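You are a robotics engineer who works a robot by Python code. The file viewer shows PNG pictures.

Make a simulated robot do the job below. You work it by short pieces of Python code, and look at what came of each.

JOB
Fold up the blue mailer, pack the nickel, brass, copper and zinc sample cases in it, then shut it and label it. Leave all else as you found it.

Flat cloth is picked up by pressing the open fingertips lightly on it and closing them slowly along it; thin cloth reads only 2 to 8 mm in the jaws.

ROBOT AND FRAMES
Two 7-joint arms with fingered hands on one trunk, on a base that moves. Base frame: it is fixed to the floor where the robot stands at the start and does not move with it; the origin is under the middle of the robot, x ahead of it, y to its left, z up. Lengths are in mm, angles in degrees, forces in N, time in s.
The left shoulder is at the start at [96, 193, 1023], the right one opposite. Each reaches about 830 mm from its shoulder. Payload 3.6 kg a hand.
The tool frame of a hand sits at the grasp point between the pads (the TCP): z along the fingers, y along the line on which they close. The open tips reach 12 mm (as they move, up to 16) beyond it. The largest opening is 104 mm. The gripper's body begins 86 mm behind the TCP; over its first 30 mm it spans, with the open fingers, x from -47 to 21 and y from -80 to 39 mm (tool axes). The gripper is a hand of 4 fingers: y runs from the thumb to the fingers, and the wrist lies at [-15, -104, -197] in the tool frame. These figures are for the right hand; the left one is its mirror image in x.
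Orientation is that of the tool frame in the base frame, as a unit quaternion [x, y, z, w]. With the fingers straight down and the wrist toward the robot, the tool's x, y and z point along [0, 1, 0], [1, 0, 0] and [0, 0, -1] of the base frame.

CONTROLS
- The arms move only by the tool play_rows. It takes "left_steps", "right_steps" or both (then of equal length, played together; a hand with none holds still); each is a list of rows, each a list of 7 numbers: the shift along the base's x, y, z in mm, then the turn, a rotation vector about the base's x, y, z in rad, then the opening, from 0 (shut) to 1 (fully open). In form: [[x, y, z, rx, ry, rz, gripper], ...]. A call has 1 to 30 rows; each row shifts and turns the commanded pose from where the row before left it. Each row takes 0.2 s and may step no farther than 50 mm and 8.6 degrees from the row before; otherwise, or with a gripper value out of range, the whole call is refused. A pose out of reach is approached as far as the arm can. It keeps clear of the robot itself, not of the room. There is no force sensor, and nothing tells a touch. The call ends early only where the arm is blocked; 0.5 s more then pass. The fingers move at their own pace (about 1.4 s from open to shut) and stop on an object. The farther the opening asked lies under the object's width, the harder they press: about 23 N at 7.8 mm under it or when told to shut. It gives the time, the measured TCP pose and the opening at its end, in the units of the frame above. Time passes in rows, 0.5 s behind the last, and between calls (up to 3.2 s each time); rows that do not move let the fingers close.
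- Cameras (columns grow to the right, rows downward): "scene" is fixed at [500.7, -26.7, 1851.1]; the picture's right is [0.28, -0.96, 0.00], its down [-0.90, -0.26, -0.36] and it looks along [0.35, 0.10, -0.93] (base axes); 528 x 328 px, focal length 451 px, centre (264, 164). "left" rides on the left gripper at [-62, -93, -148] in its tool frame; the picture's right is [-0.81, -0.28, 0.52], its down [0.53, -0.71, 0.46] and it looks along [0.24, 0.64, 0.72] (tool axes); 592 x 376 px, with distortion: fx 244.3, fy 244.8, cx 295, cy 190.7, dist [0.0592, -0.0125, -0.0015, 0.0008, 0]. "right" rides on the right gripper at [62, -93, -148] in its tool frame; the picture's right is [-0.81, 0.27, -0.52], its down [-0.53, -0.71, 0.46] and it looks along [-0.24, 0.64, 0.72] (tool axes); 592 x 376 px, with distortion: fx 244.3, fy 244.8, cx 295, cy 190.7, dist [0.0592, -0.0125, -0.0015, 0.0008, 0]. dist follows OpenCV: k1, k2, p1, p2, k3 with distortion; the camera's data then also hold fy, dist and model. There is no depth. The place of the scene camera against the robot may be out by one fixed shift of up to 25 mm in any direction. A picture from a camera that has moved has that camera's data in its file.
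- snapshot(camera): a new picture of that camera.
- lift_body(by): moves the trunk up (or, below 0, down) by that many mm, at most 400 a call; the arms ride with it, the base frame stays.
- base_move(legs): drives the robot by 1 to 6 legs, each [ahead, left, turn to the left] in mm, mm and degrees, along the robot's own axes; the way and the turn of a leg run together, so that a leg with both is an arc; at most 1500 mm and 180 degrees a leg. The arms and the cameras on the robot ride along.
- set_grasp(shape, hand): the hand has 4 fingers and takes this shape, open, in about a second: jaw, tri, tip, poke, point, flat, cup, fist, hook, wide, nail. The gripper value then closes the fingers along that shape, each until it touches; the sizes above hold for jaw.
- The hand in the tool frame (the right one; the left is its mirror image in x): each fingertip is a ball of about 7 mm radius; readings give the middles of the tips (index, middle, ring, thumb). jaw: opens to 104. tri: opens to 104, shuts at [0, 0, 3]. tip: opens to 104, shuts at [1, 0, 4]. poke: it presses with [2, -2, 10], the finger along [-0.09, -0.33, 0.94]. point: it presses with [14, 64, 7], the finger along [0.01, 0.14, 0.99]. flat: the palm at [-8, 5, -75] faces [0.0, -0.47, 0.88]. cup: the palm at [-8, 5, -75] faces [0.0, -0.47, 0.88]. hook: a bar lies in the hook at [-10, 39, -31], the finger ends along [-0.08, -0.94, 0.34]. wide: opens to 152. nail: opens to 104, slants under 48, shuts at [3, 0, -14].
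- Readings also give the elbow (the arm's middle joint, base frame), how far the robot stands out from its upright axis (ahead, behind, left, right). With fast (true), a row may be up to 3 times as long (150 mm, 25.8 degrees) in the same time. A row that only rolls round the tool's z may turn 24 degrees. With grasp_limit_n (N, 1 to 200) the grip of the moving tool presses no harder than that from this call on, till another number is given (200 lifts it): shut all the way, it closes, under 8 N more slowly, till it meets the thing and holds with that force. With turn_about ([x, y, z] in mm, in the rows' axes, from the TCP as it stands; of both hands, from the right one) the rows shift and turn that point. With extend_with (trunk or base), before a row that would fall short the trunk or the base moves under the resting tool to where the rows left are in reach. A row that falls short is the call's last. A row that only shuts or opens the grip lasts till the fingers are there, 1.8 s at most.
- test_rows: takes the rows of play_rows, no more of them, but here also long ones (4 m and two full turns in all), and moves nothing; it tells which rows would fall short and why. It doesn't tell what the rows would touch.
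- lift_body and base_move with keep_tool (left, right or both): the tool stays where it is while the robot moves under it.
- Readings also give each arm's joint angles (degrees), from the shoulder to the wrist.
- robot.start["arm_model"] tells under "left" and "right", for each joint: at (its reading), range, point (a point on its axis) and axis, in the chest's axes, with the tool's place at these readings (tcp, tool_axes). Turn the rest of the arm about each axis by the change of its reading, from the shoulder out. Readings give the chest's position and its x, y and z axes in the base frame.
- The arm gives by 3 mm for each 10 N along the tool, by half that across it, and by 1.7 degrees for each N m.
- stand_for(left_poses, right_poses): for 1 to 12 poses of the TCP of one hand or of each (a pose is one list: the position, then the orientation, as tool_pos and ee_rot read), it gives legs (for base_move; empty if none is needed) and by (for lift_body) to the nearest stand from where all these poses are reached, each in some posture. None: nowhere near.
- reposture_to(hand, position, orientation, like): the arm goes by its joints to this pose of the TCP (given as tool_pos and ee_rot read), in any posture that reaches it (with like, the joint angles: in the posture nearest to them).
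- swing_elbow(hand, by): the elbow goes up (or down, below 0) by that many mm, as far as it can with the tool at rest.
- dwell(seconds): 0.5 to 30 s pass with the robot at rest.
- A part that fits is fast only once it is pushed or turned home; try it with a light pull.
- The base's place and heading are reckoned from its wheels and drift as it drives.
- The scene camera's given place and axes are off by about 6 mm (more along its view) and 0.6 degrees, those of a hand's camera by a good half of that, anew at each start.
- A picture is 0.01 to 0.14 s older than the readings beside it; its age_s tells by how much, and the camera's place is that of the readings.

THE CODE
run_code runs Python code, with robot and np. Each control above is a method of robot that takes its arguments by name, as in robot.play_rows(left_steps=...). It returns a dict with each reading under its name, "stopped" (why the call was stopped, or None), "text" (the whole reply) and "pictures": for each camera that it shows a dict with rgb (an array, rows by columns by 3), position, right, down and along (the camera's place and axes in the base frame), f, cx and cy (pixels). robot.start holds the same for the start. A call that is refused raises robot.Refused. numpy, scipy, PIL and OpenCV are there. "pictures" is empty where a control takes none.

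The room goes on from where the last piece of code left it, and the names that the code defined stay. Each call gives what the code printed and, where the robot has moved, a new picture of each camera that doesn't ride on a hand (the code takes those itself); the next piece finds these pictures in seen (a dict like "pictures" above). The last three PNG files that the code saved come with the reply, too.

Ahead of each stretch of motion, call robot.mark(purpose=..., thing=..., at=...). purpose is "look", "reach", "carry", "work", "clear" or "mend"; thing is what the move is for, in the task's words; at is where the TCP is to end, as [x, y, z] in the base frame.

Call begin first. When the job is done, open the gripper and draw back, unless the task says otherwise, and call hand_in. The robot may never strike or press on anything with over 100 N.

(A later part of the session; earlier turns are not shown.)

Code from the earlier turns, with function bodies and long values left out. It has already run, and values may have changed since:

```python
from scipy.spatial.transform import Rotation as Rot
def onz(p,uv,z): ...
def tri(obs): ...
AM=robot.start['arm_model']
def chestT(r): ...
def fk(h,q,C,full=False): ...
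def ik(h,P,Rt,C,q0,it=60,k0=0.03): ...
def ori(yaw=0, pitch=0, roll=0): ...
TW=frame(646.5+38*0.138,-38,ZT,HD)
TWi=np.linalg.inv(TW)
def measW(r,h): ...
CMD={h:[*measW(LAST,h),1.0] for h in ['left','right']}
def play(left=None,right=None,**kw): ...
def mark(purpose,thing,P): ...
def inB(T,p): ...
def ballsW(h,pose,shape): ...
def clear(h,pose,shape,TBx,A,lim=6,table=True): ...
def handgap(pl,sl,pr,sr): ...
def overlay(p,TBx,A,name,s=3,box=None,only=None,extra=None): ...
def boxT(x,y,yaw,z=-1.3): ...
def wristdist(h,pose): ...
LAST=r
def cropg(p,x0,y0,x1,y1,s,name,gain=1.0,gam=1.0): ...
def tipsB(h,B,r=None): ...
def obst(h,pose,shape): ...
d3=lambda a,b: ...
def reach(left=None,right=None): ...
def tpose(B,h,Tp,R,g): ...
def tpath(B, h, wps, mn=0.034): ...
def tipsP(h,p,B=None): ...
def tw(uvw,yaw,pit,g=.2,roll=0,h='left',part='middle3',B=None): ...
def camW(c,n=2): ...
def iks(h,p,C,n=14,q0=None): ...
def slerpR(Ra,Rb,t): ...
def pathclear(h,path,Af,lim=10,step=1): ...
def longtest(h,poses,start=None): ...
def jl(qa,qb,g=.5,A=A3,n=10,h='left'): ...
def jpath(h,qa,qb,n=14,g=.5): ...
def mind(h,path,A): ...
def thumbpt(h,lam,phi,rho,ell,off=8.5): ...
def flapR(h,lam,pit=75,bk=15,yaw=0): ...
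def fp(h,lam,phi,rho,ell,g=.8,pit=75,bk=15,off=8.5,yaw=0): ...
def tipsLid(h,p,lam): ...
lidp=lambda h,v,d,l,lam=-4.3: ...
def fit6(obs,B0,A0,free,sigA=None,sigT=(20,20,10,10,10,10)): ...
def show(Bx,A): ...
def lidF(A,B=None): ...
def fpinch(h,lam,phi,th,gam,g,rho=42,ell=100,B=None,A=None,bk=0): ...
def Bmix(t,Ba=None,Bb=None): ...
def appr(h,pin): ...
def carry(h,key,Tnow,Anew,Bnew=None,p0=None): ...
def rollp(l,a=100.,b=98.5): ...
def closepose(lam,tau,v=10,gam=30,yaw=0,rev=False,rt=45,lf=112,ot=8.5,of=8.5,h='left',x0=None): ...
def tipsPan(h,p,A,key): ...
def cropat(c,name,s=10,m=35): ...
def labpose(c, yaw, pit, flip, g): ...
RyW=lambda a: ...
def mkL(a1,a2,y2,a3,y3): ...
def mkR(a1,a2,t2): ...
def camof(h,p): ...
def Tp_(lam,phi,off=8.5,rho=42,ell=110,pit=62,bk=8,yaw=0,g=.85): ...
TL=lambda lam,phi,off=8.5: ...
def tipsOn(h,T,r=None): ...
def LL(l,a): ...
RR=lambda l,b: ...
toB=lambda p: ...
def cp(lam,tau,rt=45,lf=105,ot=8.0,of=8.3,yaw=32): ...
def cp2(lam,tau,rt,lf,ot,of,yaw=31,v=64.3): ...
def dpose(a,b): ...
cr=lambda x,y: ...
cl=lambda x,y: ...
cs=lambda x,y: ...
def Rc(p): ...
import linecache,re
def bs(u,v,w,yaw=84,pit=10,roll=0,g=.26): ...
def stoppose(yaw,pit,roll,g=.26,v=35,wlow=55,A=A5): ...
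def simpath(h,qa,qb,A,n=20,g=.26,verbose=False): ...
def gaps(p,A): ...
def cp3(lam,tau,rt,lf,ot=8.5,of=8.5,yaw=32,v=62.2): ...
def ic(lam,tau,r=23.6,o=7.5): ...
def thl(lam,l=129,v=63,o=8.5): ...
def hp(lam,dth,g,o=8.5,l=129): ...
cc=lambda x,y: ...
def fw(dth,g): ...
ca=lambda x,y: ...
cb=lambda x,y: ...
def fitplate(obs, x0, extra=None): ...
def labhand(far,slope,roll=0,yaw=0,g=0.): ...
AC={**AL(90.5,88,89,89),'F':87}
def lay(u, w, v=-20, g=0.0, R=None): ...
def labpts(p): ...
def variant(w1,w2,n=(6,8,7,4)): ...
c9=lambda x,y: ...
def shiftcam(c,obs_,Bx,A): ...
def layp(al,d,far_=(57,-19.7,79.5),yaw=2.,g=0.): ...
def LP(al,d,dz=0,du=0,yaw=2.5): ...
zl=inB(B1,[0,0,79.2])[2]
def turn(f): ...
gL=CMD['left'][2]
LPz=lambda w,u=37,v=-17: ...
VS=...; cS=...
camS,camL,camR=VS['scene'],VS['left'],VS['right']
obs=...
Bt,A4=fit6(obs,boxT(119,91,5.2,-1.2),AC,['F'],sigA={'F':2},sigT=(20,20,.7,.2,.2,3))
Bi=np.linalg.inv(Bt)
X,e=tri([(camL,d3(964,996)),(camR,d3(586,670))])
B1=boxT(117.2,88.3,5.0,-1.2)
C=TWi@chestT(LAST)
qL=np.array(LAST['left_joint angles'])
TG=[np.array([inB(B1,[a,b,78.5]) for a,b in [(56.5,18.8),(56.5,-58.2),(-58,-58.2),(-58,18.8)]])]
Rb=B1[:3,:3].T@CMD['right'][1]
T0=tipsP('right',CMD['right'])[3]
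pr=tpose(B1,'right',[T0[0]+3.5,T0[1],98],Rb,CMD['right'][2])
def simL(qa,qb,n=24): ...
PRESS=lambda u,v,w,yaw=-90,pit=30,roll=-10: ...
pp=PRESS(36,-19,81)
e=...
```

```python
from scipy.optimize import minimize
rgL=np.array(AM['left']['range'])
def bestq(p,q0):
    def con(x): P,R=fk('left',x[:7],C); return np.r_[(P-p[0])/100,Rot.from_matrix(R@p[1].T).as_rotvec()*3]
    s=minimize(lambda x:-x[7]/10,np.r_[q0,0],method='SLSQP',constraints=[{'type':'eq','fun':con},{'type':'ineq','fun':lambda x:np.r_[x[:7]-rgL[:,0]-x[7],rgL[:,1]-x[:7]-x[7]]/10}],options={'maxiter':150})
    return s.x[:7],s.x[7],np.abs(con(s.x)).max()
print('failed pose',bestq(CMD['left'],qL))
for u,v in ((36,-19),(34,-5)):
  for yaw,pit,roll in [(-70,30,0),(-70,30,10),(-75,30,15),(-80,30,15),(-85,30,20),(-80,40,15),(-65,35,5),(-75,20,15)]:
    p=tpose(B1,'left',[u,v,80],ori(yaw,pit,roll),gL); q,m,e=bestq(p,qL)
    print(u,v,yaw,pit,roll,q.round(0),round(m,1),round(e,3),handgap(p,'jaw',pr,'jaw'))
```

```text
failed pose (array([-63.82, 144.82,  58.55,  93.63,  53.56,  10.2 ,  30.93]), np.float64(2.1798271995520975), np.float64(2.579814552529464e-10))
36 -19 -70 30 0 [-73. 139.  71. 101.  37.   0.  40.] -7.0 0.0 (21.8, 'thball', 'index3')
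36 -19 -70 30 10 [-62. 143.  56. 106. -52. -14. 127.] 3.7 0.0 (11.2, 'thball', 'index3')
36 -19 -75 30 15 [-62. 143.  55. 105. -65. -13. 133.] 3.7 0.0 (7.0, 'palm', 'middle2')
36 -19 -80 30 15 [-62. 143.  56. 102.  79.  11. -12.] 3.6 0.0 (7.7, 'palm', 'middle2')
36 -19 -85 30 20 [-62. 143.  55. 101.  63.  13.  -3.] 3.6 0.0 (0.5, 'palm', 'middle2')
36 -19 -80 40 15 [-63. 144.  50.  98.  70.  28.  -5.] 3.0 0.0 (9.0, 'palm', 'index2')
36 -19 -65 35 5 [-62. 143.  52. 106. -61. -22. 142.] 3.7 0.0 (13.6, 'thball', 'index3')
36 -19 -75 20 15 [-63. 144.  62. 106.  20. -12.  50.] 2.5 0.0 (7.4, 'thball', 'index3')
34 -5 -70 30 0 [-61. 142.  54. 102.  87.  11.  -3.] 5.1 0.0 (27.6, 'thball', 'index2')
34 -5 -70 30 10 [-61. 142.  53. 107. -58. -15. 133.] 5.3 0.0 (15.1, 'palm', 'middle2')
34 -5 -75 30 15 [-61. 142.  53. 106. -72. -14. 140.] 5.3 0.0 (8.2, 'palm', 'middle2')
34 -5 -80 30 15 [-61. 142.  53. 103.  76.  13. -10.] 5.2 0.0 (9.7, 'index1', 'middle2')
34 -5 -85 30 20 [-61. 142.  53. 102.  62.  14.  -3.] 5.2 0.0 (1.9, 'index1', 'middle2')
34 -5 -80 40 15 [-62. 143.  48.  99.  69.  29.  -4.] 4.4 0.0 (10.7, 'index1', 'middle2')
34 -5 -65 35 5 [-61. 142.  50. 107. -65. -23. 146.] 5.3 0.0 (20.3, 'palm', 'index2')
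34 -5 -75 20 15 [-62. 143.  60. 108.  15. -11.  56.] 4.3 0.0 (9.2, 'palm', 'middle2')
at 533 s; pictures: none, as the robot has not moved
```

```python
def FP(u,v,w,yaw=-75,pit=-10,roll=0,g=.85,part='index3'): return tw((u,v,w),yaw,pit,g,roll,h='left',part=part)
for yaw,pit,roll,g in [(-70,-10,0,.85),(-80,-10,0,.85),(-90,-10,0,.85),(-70,-8,0,1.),(-80,-8,0,1.),(-90,-8,0,1.),(-80,-8,-8,1.),(-60,-8,0,1.)]:
    p=FP(30,-19,81,yaw,pit,roll,g); q,m,e=bestq(p,qL)
    print(yaw,pit,roll,g,q.round(0),round(m,1),handgap(p,'jaw',pr,'jaw'),tipsP('left',p).round(0).tolist(),'wd',wristdist('left',p))
```

```text
-70 -10 0 0.85 [-44. 154.  48. 101. -76.  28. 179.] -7.1 (29.0, 'index1', 'middle2') [[30.0, -19.0, 81.0], [46.0, -14.0, 80.0], [62.0, -10.0, 85.0], [2.0, 76.0, 100.0]] wd 427
-80 -10 0 0.85 [-65. 146.  78.  96. -86.  51. 164.] 1.0 (30.4, 'index1', 'middle2') [[30.0, -19.0, 81.0], [47.0, -17.0, 80.0], [63.0, -15.0, 85.0], [19.0, 80.0, 100.0]] wd 446
-90 -10 0 0.85 [-67. 148.  81.  90. -79.  55. 148.] -0.9 (31.9, 'index1', 'middle2') [[30.0, -19.0, 81.0], [47.0, -20.0, 80.0], [64.0, -21.0, 85.0], [36.0, 80.0, 100.0]] wd 466
-70 -8 0 1.0 [-42. 153.  45. 103. -75.  24. 178.] -6.1 (27.2, 'index1', 'middle2') [[30.0, -19.0, 81.0], [46.0, -14.0, 80.0], [62.0, -10.0, 85.0], [-4.0, 92.0, 99.0]] wd 419
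-80 -8 0 1.0 [-63. 144.  74.  97. -83.  47. 163.] 3.1 (29.7, 'index1', 'index3') [[30.0, -19.0, 81.0], [46.0, -17.0, 80.0], [63.0, -15.0, 85.0], [16.0, 96.0, 99.0]] wd 440
-90 -8 0 1.0 [-65. 146.  77.  91. -75.  52. 145.] 1.0 (31.2, 'index1', 'index3') [[30.0, -19.0, 81.0], [47.0, -20.0, 80.0], [64.0, -21.0, 85.0], [36.0, 97.0, 99.0]] wd 463
-80 -8 -8 1.0 [-65. 146.  76.  89. -71.  52. 153.] 1.1 (37.2, 'index1', 'index3') [[30.0, -19.0, 81.0], [46.0, -17.0, 78.0], [64.0, -15.0, 80.0], [18.0, 96.0, 98.0]] wd 468
-60 -8 0 1.0 [-29. 170.  24. 108. -68.   3. 195.] -23.0 (23.9, 'index1', 'middle2') [[30.0, -19.0, 81.0], [45.0, -11.0, 80.0], [60.0, -4.0, 85.0], [-22.0, 84.0, 99.0]] wd 399
at 533 s; pictures: none, as the robot has not moved
```

```python
P0,R0,_=CMD['left']
def depth(p):
    pre=[(P0+[-3,3,16],R0,gL),(p[0]+[0,6,32],slerpR(R0,p[1],.6),p[2]),(p[0]+[0,0,14],p[1],p[2]),p]
    ds=[4,8,12,16,20,26,32,40,50]; t=longtest('left',pre+[(p[0]-[0,0,d],p[1],p[2]) for d in ds]).split('\n')[0]
    m=re.search(r'row (\d+)',t); return ('>50',) if not m else (([-99]*3+[0]+ds)[int(m.group(1))-1],t[30:130])
print('failed pose',longtest('left',[(P0-[0,0,d],R0,gL) for d in (1,3,6,10,15)]).split('\n')[0][:160])
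for yaw,pit,roll in [(-70,30,0),(-70,30,-10),(-78,30,0),(-78,35,8),(-70,22,0)]:
    print('thumb',yaw,pit,roll,depth(tpose(B1,'left',[35,-17,81],ori(yaw,pit,roll),gL)))
for yaw,pit,roll,g in [(-80,-8,0,1.),(-90,-8,0,1.),(-100,-8,0,1.),(-85,-8,-7,1.)]:
    print('fingers',yaw,pit,roll,depth(FP(28,-19,81,yaw,pit,roll,g)))
```

```text
failed pose every row is in reach
thumb -70 30 0 (50, 'w 13 (row 13: joint 1, 2 at its end (1 is at the shoulder); short by 4.0 mm and 0.0 degrees; another')
thumb -70 30 -10 (50, 'w 13 (row 13: joint 1, 2 at its end (1 is at the shoulder); short by 11.0 mm and 0.0 degrees; anothe')
thumb -78 30 0 (50, 'w 13 (row 13: joint 1, 2 at its end (1 is at the shoulder); short by 11.0 mm and 0.0 degrees; anothe')
thumb -78 35 8 (50, 'w 13 (row 13: joint 1, 2 at its end (1 is at the shoulder); short by 8.0 mm and 0.0 degrees; another')
thumb -70 22 0 (40, 'w 12 (row 12: joint 1, 2 at its end (1 is at the shoulder); short by 6.0 mm and 0.0 degrees; another')
fingers -80 -8 0 ('>50',)
fingers -90 -8 0 (40, 'w 12, 13 (row 12: joint 1, 2 at its end (1 is at the shoulder); short by 8.0 mm and 0.0 degrees; ano')
fingers -100 -8 0 (0, 'w 4, 5, 6, 7, 8, 9, 10, 11, 12, 13 (row 4: joint 1, 2 at its end (1 is at the shoulder); short by 13')
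fingers -85 -8 -7 (16, 'w 8, 9, 10, 11, 12, 13 (row 8: joint 1, 2 at its end (1 is at the shoulder); short by 5.0 mm and 0.0')
at 533 s; pictures: scene
```

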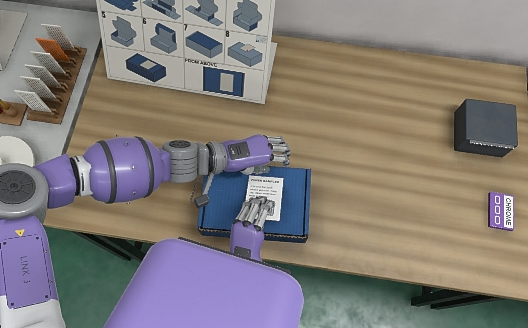

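```python
print(robot.test_rows(left_steps=[[0,0,0,0,0,0,gL]])['text'][:400]); print(inB(TW,inB(B1,tipsP('left',CMD['left'])[3])).round(1),inB(TW,inB(B1,tipsB('left',B1)[3])).round(1))
RL=B1[:3,:3].T@CMD['left'][1]; TL=tipsP('left',CMD['left'])[3]; print(TL.round(1))
lp=tpath(B1,'left',[(TL+[0,0,8],RL,gL,2),(np.array([55,-17,101.]),RL,gL,3),(np.array([36,-19,99.]),RL,gL,4)])
gR=CMD['right'][2]
rp=[tuple(CMD['right'])]*2+tpath(B1,'right',[(np.array([T0[0]+4,T0[1]-.5,98.5]),Rb,gR,7)])
t=reach(left=lp,right=rp); print(t,min(handgap(a,'jaw',b,'jaw')[0] for a,b in zip(lp,rp)))
if t.startswith('every'):
    mark('mend','label (back onto its spot)',rp[-1][0])
    r=play(left=lp,right=rp); VS={c:camW(c) for c in ('scene','left','right')}
    cS=dict(VS['scene']); cS['position']=cS['position']+[-2,-3.4,0]
    overlay(cS,B1,AC,'a.png',s=9,box=(170,110,340,270),only=('lid','F'),extra=TG); overlay(VS['left'],B1,AC,'b.png',s=3,only=('lid','F','oL'),extra=TG); cropg(VS['right'],180,190,330,310,11,'c.png',2.,.7)
    print(tipsB('left',B1).round(1),tipsB('right',B1).round(1))
```

```text
every row is in reach
left fingertips at the last pose, as now bent (base frame): [[841.0, 23.0, 906.0], [855.0, 32.0, 906.0], [868.0, 42.0, 910.0], [823.0, 62.0, 883.0]]
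[823.7  61.5 883.6] [821.4  59.  887.9]
[ 65.1 -16.5  82. ]
every row is in reach 23.1
t 536.3 stopped: None chest [332.7, 2.8, 1193.7]
left W [161.54  54.96 110.02] err [-0.69 -0.44 -1.77] [ 0.11 -0.04  0.04] w 34.9 q [-66.3, 140.0, 65.1, 102.8, 80.7, 2.4, 0.2] 
   tips [[-5.6, 23.6, 3.8], [10.5, 24.5, 3.6], [27.1, 23.8, -0.1], [0.2, -26.3, 3.3]]
right W [ 82.09  72.48 116.72] err [-0.1  -0.23  1.77] [-0.09 -0.09 -0.05] w 27.8 q [21.0, 9.3, -53.4, 118.2, -86.6, -60.0, 57.5] 
   tips [[5.8, 20.5, 4.4], [-11.1, 19.6, 3.9], [-27.6, 21.1, 0.2], [-0.7, -23.3, 2.6]]
[[ 43.3 -60.  119.7]
 [ 58.8 -55.4 120.3]
 [ 73.6 -47.6 123.2]
 [ 34.5 -17.   95.2]] [[-20.3  -6.4 131.2]
 [-25.  -22.1 135.4]
 [-30.9 -36.1 143. ]
 [-47.2 -16.9  97.5]]
at 536 s; pictures: scene, a.png, b.png, c.png
```

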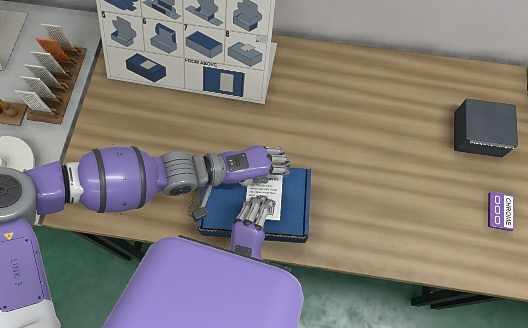

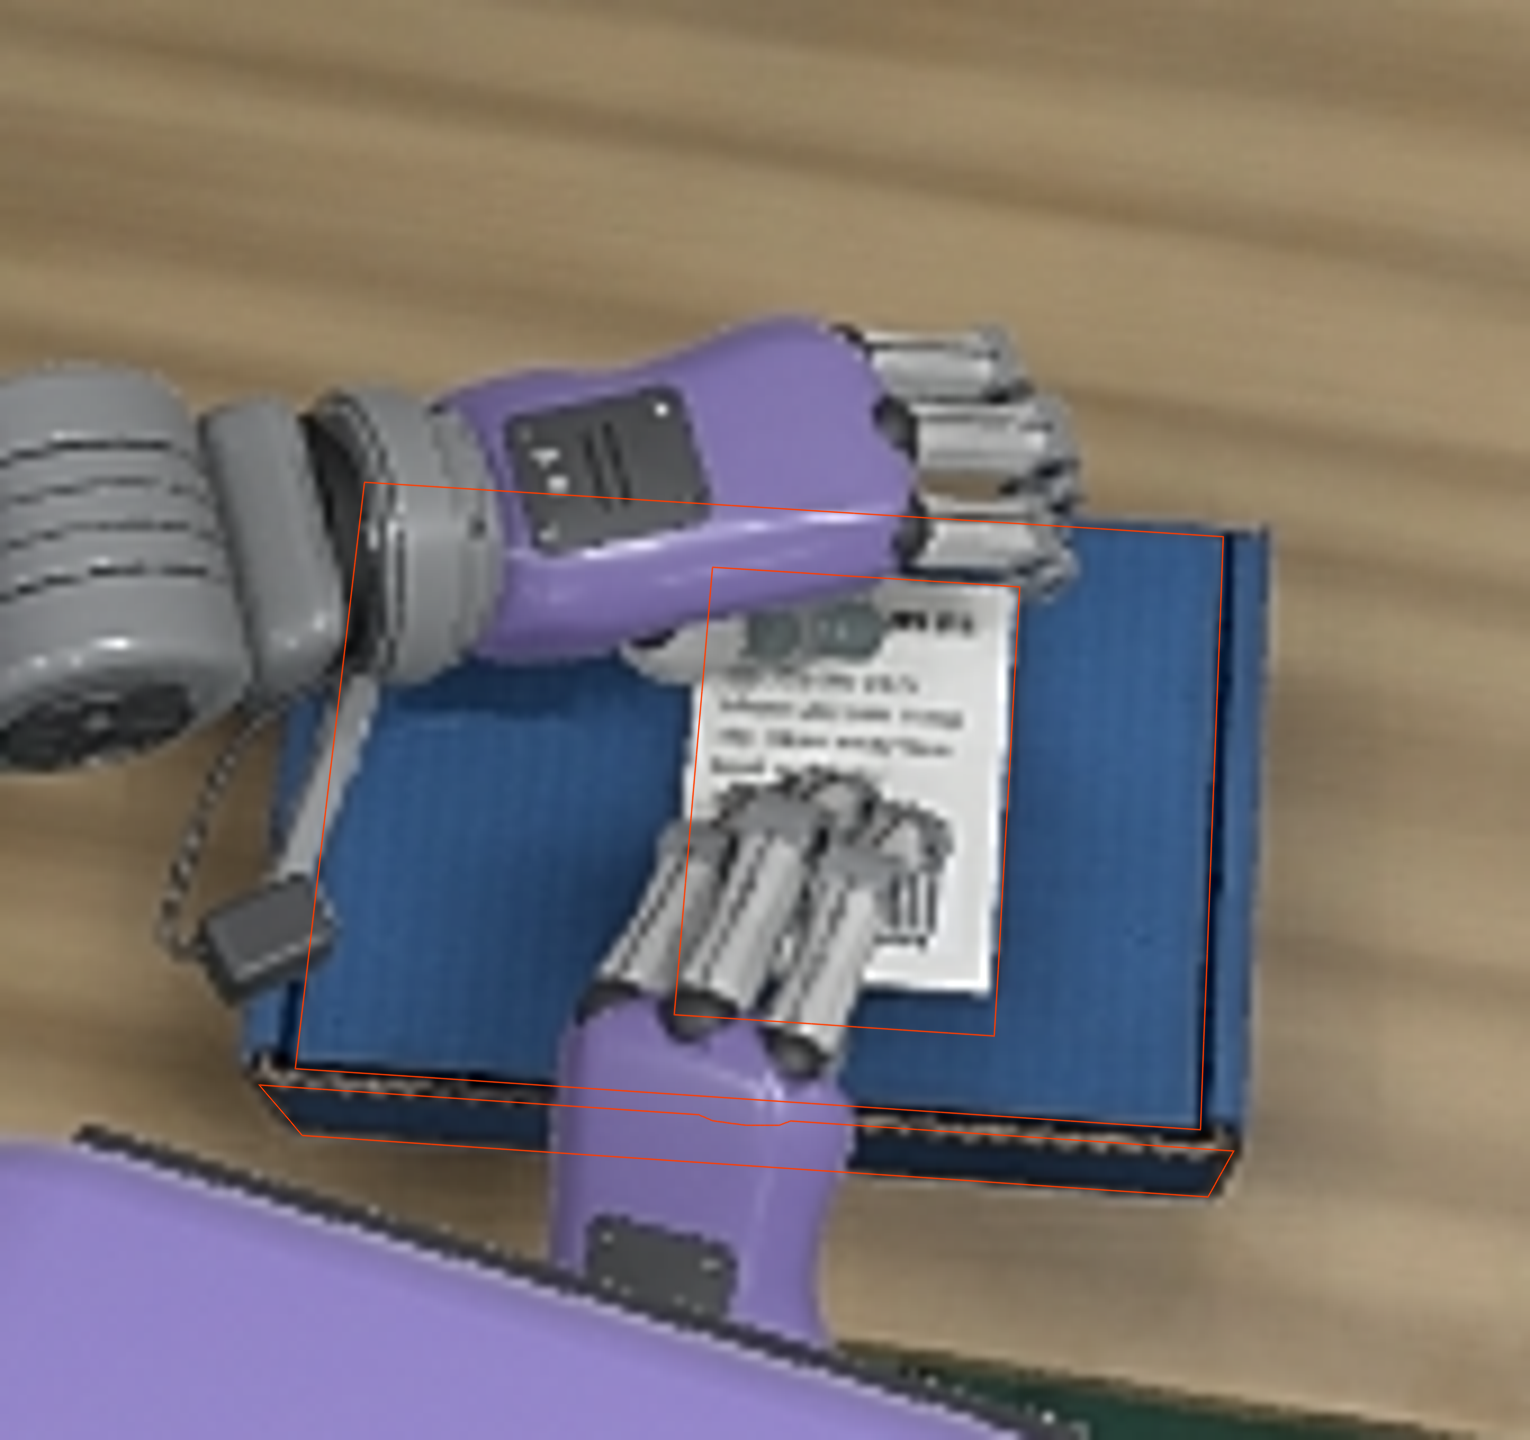

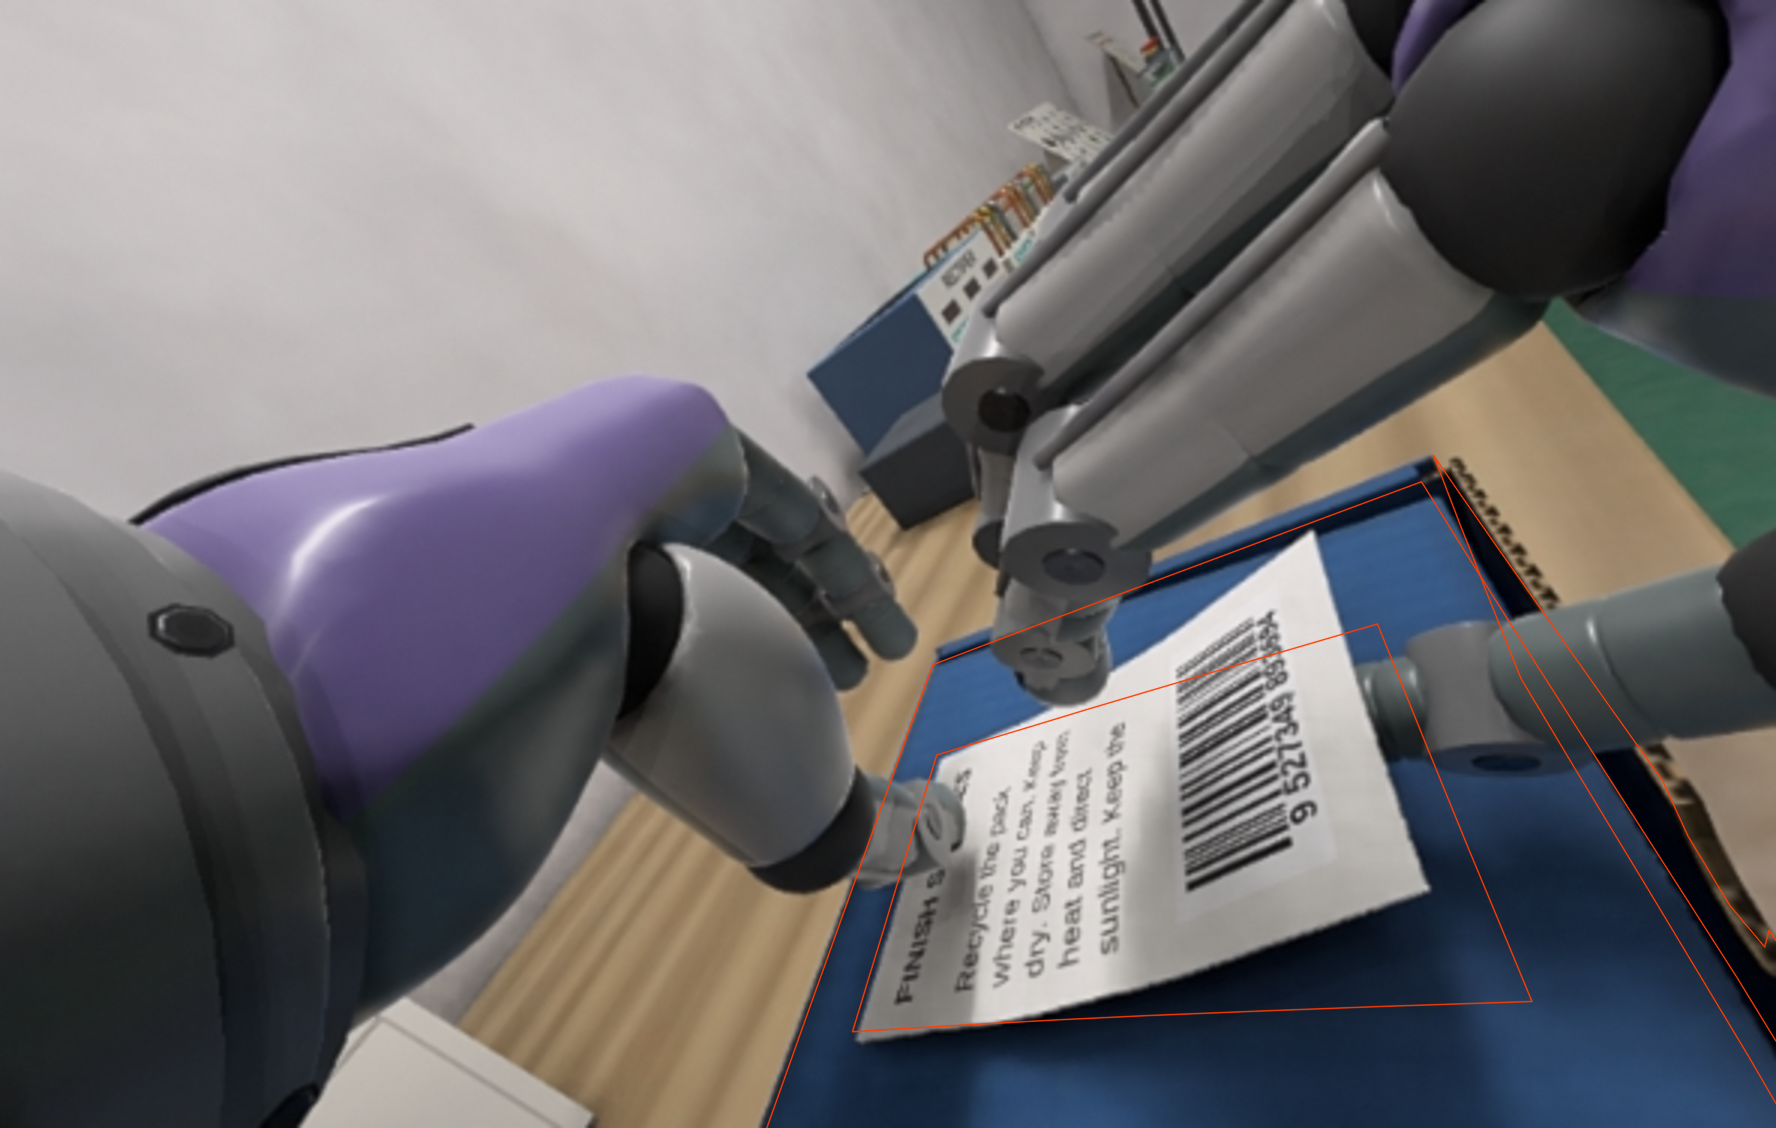

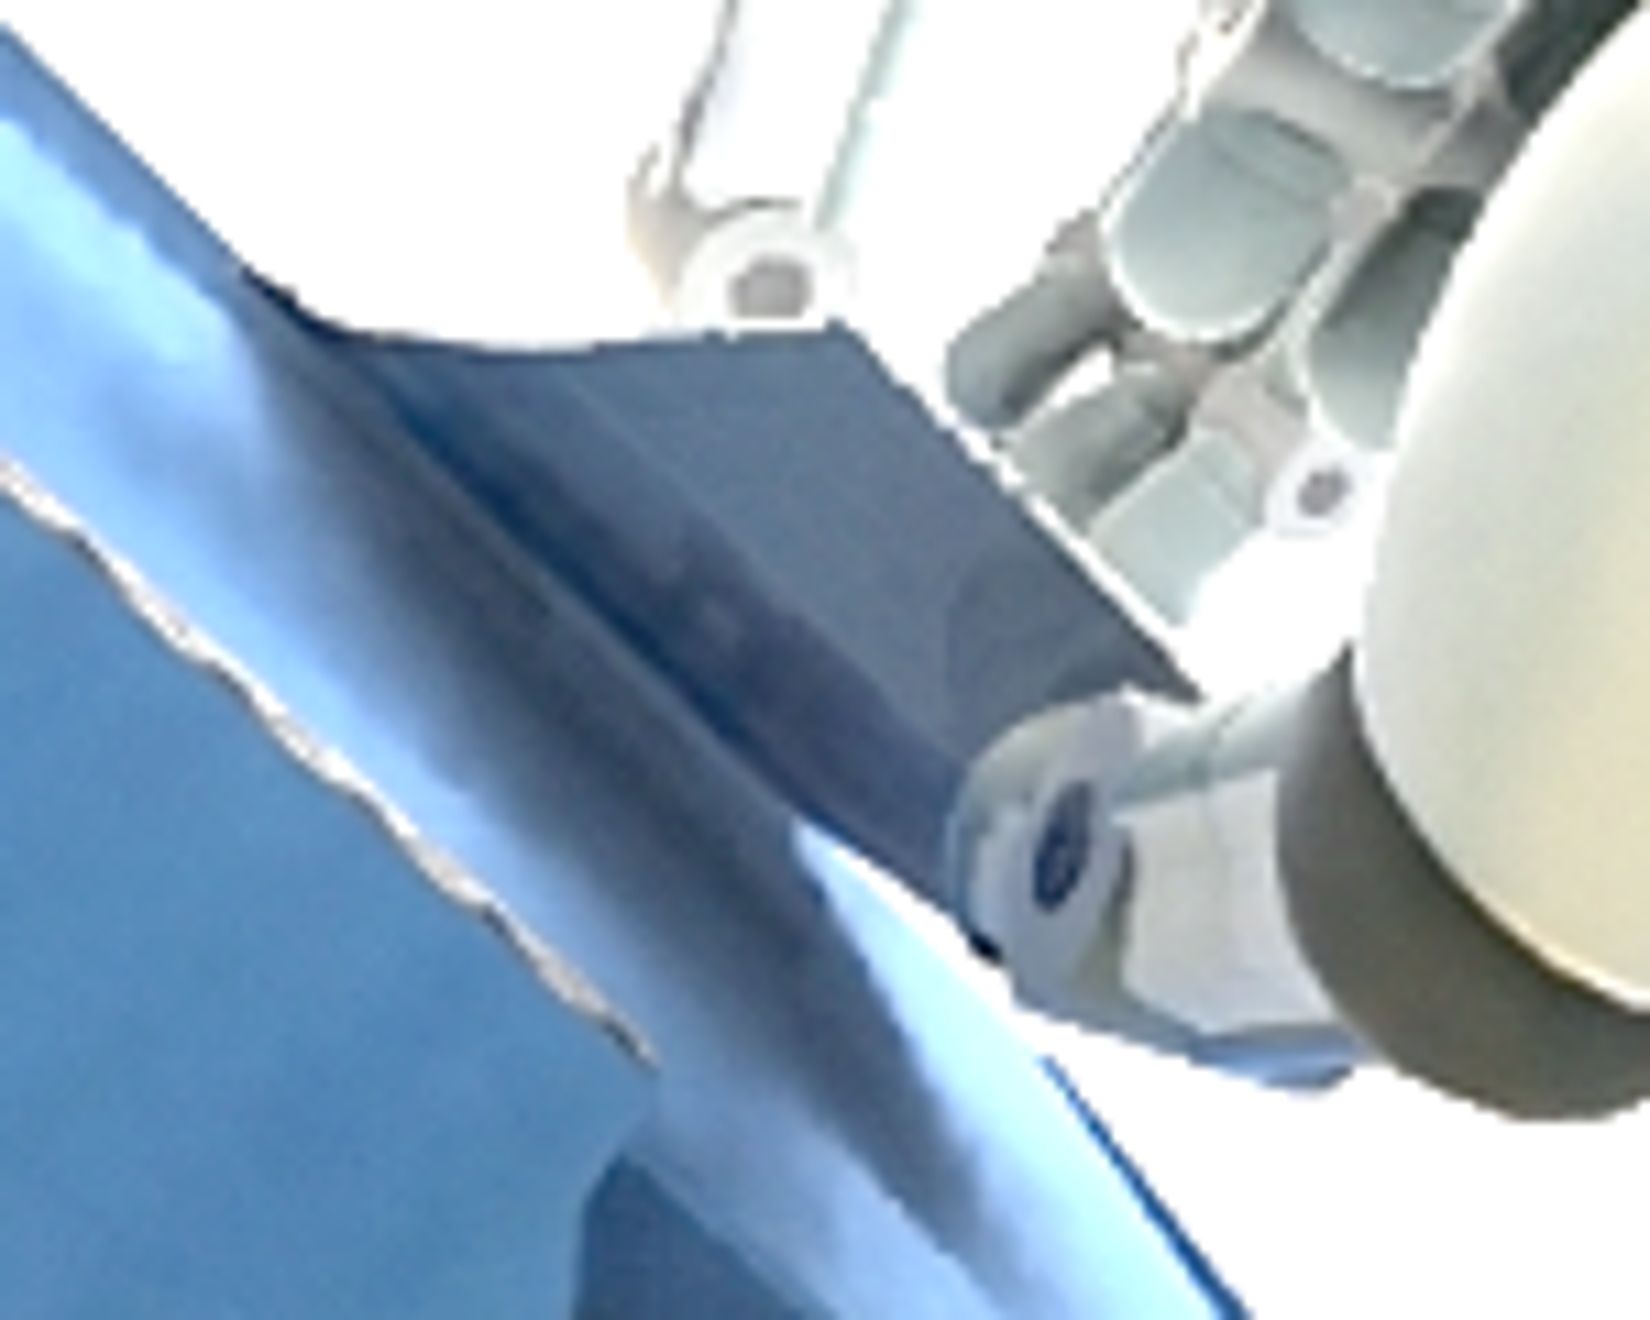

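```python
R_before=VS['right']
TL=tipsP('left',CMD['left'])[3]; T0=tipsP('right',CMD['right'])[3]; print(TL.round(1),T0.round(1))
lp=[tpose(B1,'left',[36.5,-19,w],RL,gL) for w in (95,91,87.5,85,83,82,82,82,82,82,82)]
rp=[tuple(CMD['right'])]*7+[tpose(B1,'right',T0+[du,0,dw],Rb,gR) for du,dw in [(-1,-.4),(-3.5,-1.2),(-6,-1.8),(-7,-2)]]
t=reach(left=lp,right=rp); print(t,min(handgap(a,'jaw',b,'jaw')[0] for a,b in zip(lp,rp)),clear('right',rp[-1],'jaw',B1,AC,lim=10))
if t.startswith('every'):
    mark('work','label (press its far end on)',lp[-1][0])
    r=play(left=lp,right=rp); VS={c:camW(c) for c in ('scene','left','right')}
    cS=dict(VS['scene']); cS['position']=cS['position']+[-2,-3.4,0]
    overlay(cS,B1,AC,'a.png',s=9,box=(170,110,340,270),only=('lid','F'),extra=TG); overlay(VS['left'],B1,AC,'b.png',s=3,only=('lid','F','oL'),extra=TG); cropg(VS['right'],180,190,330,310,11,'c.png',2.,.7)
    print(tipsB('left',B1).round(1),tipsB('right',B1).round(1))
```

```text
[ 36. -19.  99.] [-44.8 -15.8  98.5]
every row is in reach 22.7 {'F': (6.0, 'th2', 'in'), 'lid': (4.1, 'th2', 'out'), 'tuck': (5.8, 'th2', 'in')}
t 539.6 stopped: None chest [333.5, 0.8, 1193.9]
left W [163.31  53.91  99.22] err [ 0.58 -1.54  4.43] [-0.02 -0.14  0.2 ] w 35.3 q [-66.6, 141.1, 63.4, 101.4, 80.9, 4.5, 0.0] 
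   tips [[-5.6, 23.6, 3.8], [10.5, 24.5, 3.6], [27.1, 23.8, -0.1], [-0.9, -23.3, 3.2]]
right W [ 73.21  71.07 111.82] err [-2.   -1.02 -1.13] [-0.09 -0.09 -0.05] w 27.7 q [19.9, 9.8, -54.0, 118.3, -88.0, -60.4, 58.6] 
   tips [[5.8, 20.5, 4.4], [-11.1, 19.6, 3.9], [-27.6, 21.1, 0.2], [-0.1, -20.9, 3.3]]
[[ 45.1 -61.2 109. ]
 [ 60.5 -56.5 109.6]
 [ 75.3 -48.7 112.5]
 [ 36.  -21.1  86. ]] [[-29.3  -7.  126.3]
 [-34.  -22.7 130.5]
 [-39.9 -36.7 138.1]
 [-54.1 -17.   94.1]]
at 540 s; pictures: scene, a.png, b.png, c.png
```

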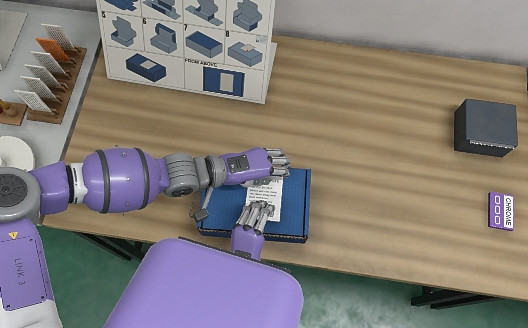

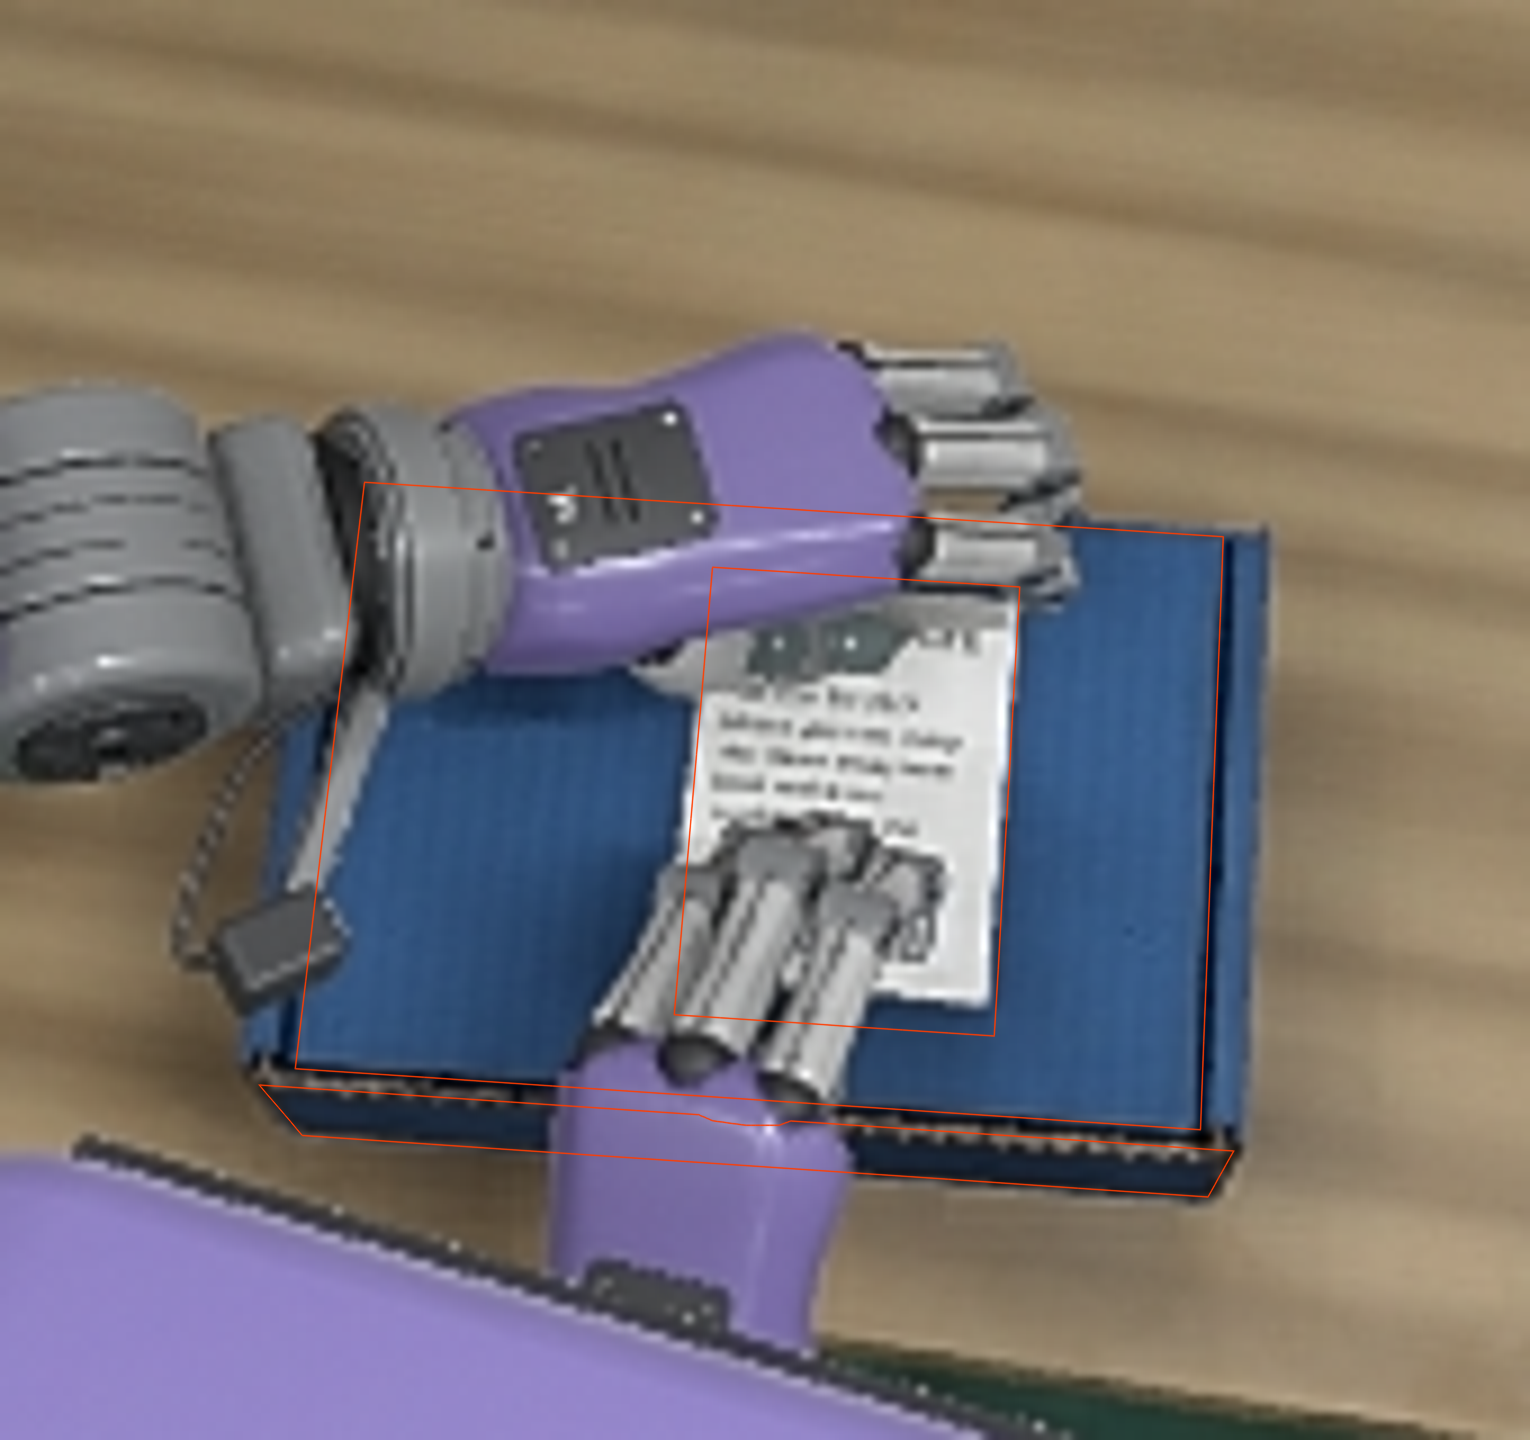

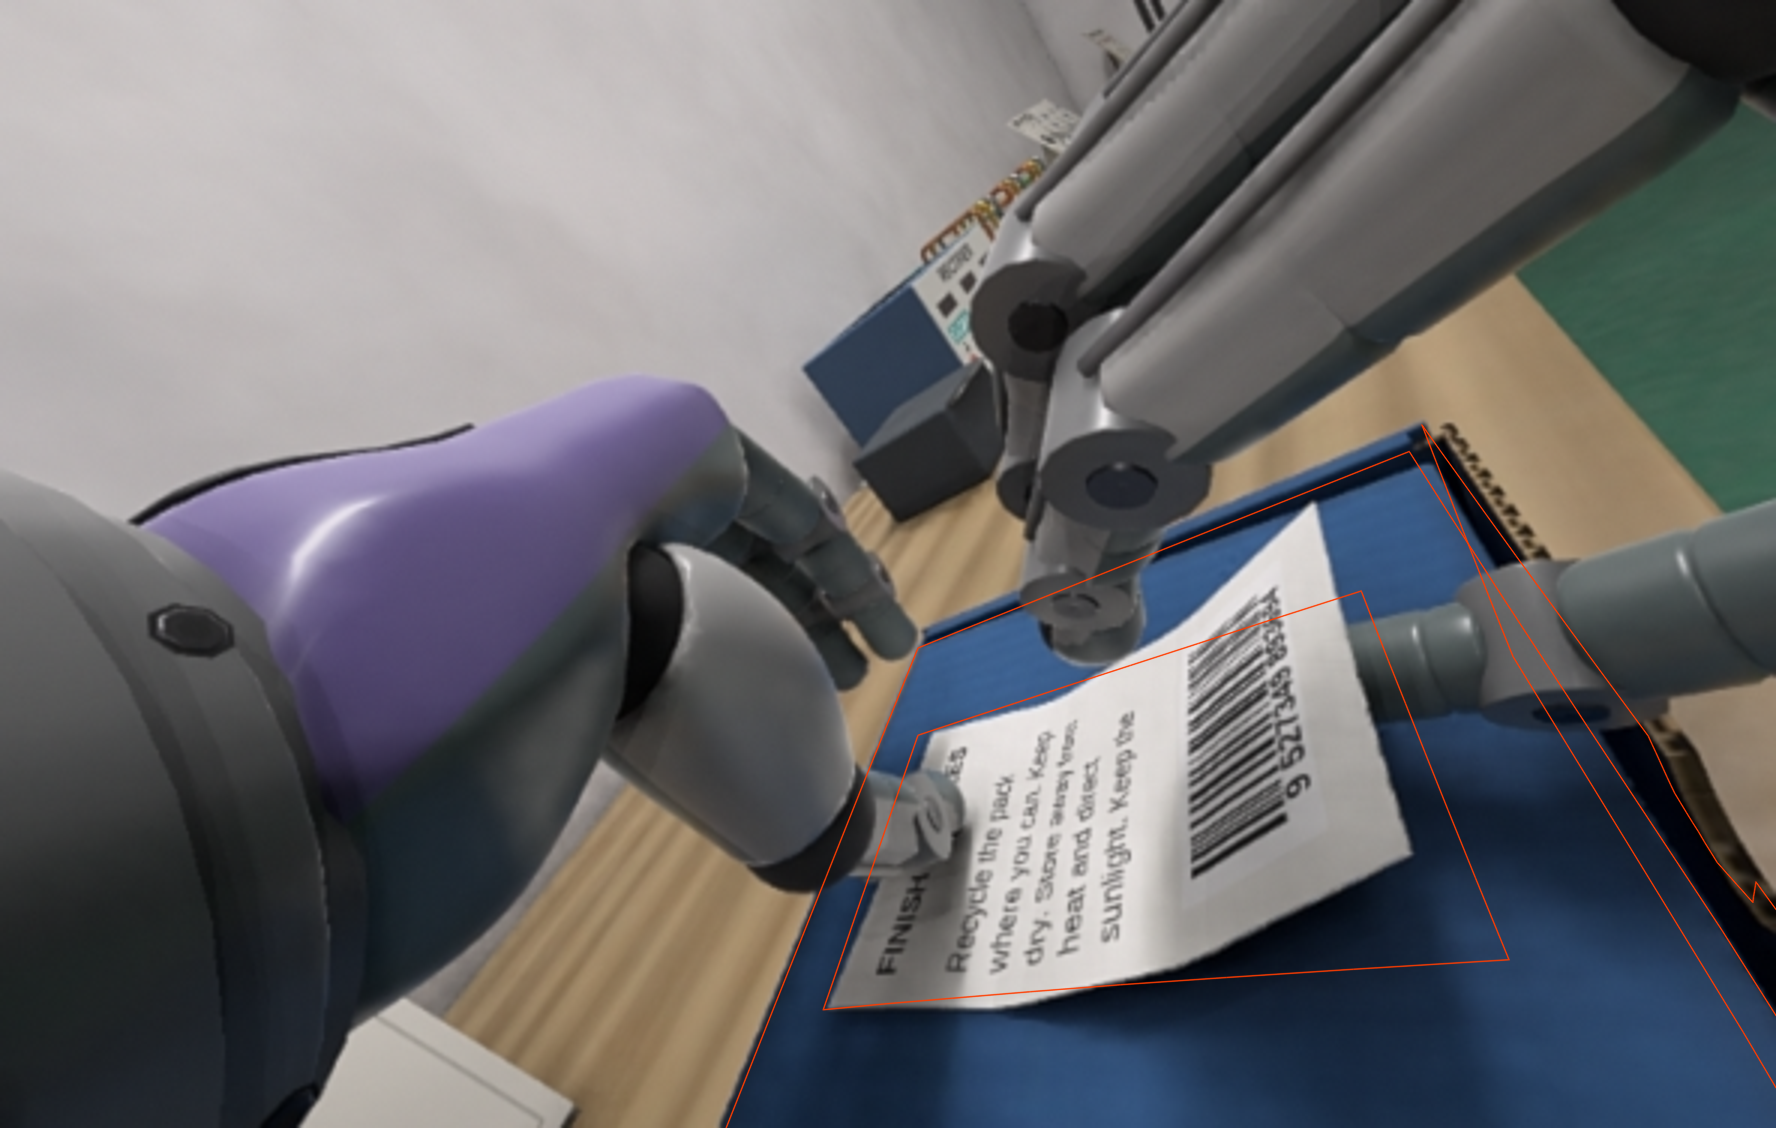

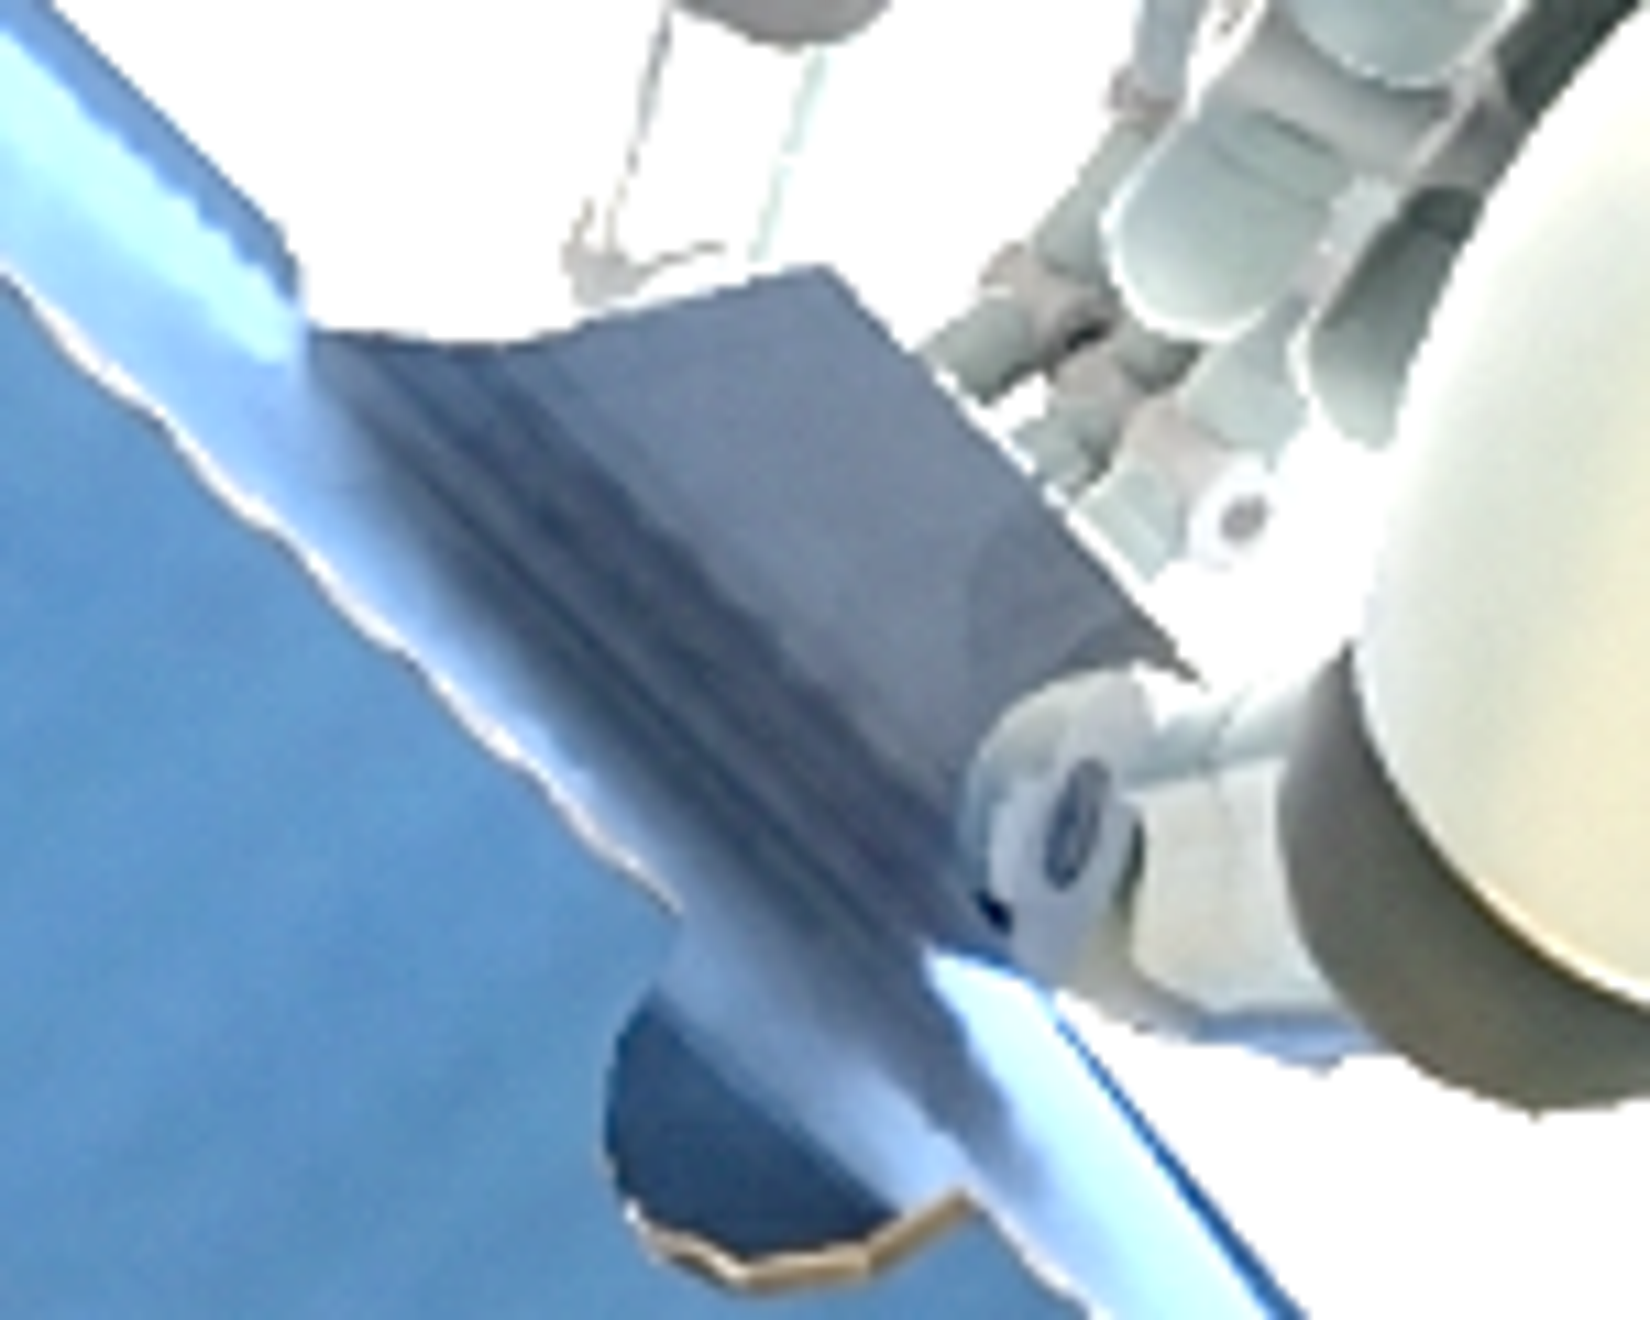

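```python
print(CMD)
VS={c:camW(c) for c in ('scene','left','right')}; cS=dict(VS['scene']); cS['position']=cS['position']+[-2,-3.4,0]; overlay(cS,B1,AC,'a.png',s=9,box=(170,110,340,270),only=('lid','F'),extra=TG); overlay(VS['left'],B1,AC,'b.png',s=3,only=('lid','F','oL'),extra=TG); overlay(VS['right'],B1,AC,'c.png',s=3,only=('lid','F','oL'),extra=TG)
```

```text
{'left': [array([162.73,  55.45,  94.79]), array([[ 0.91,  0.36,  0.2 ],
       [ 0.41, -0.79, -0.46],
       [ 0.  ,  0.5 , -0.87]]), 0.3225], 'right': [array([ 75.21,  72.1 , 112.95]), array([[ 0.14,  0.54,  0.83],
       [ 0.95,  0.16, -0.27],
       [-0.28,  0.83, -0.49]]), 0.25]}
at 540 s; pictures: a.png, b.png, c.png
```

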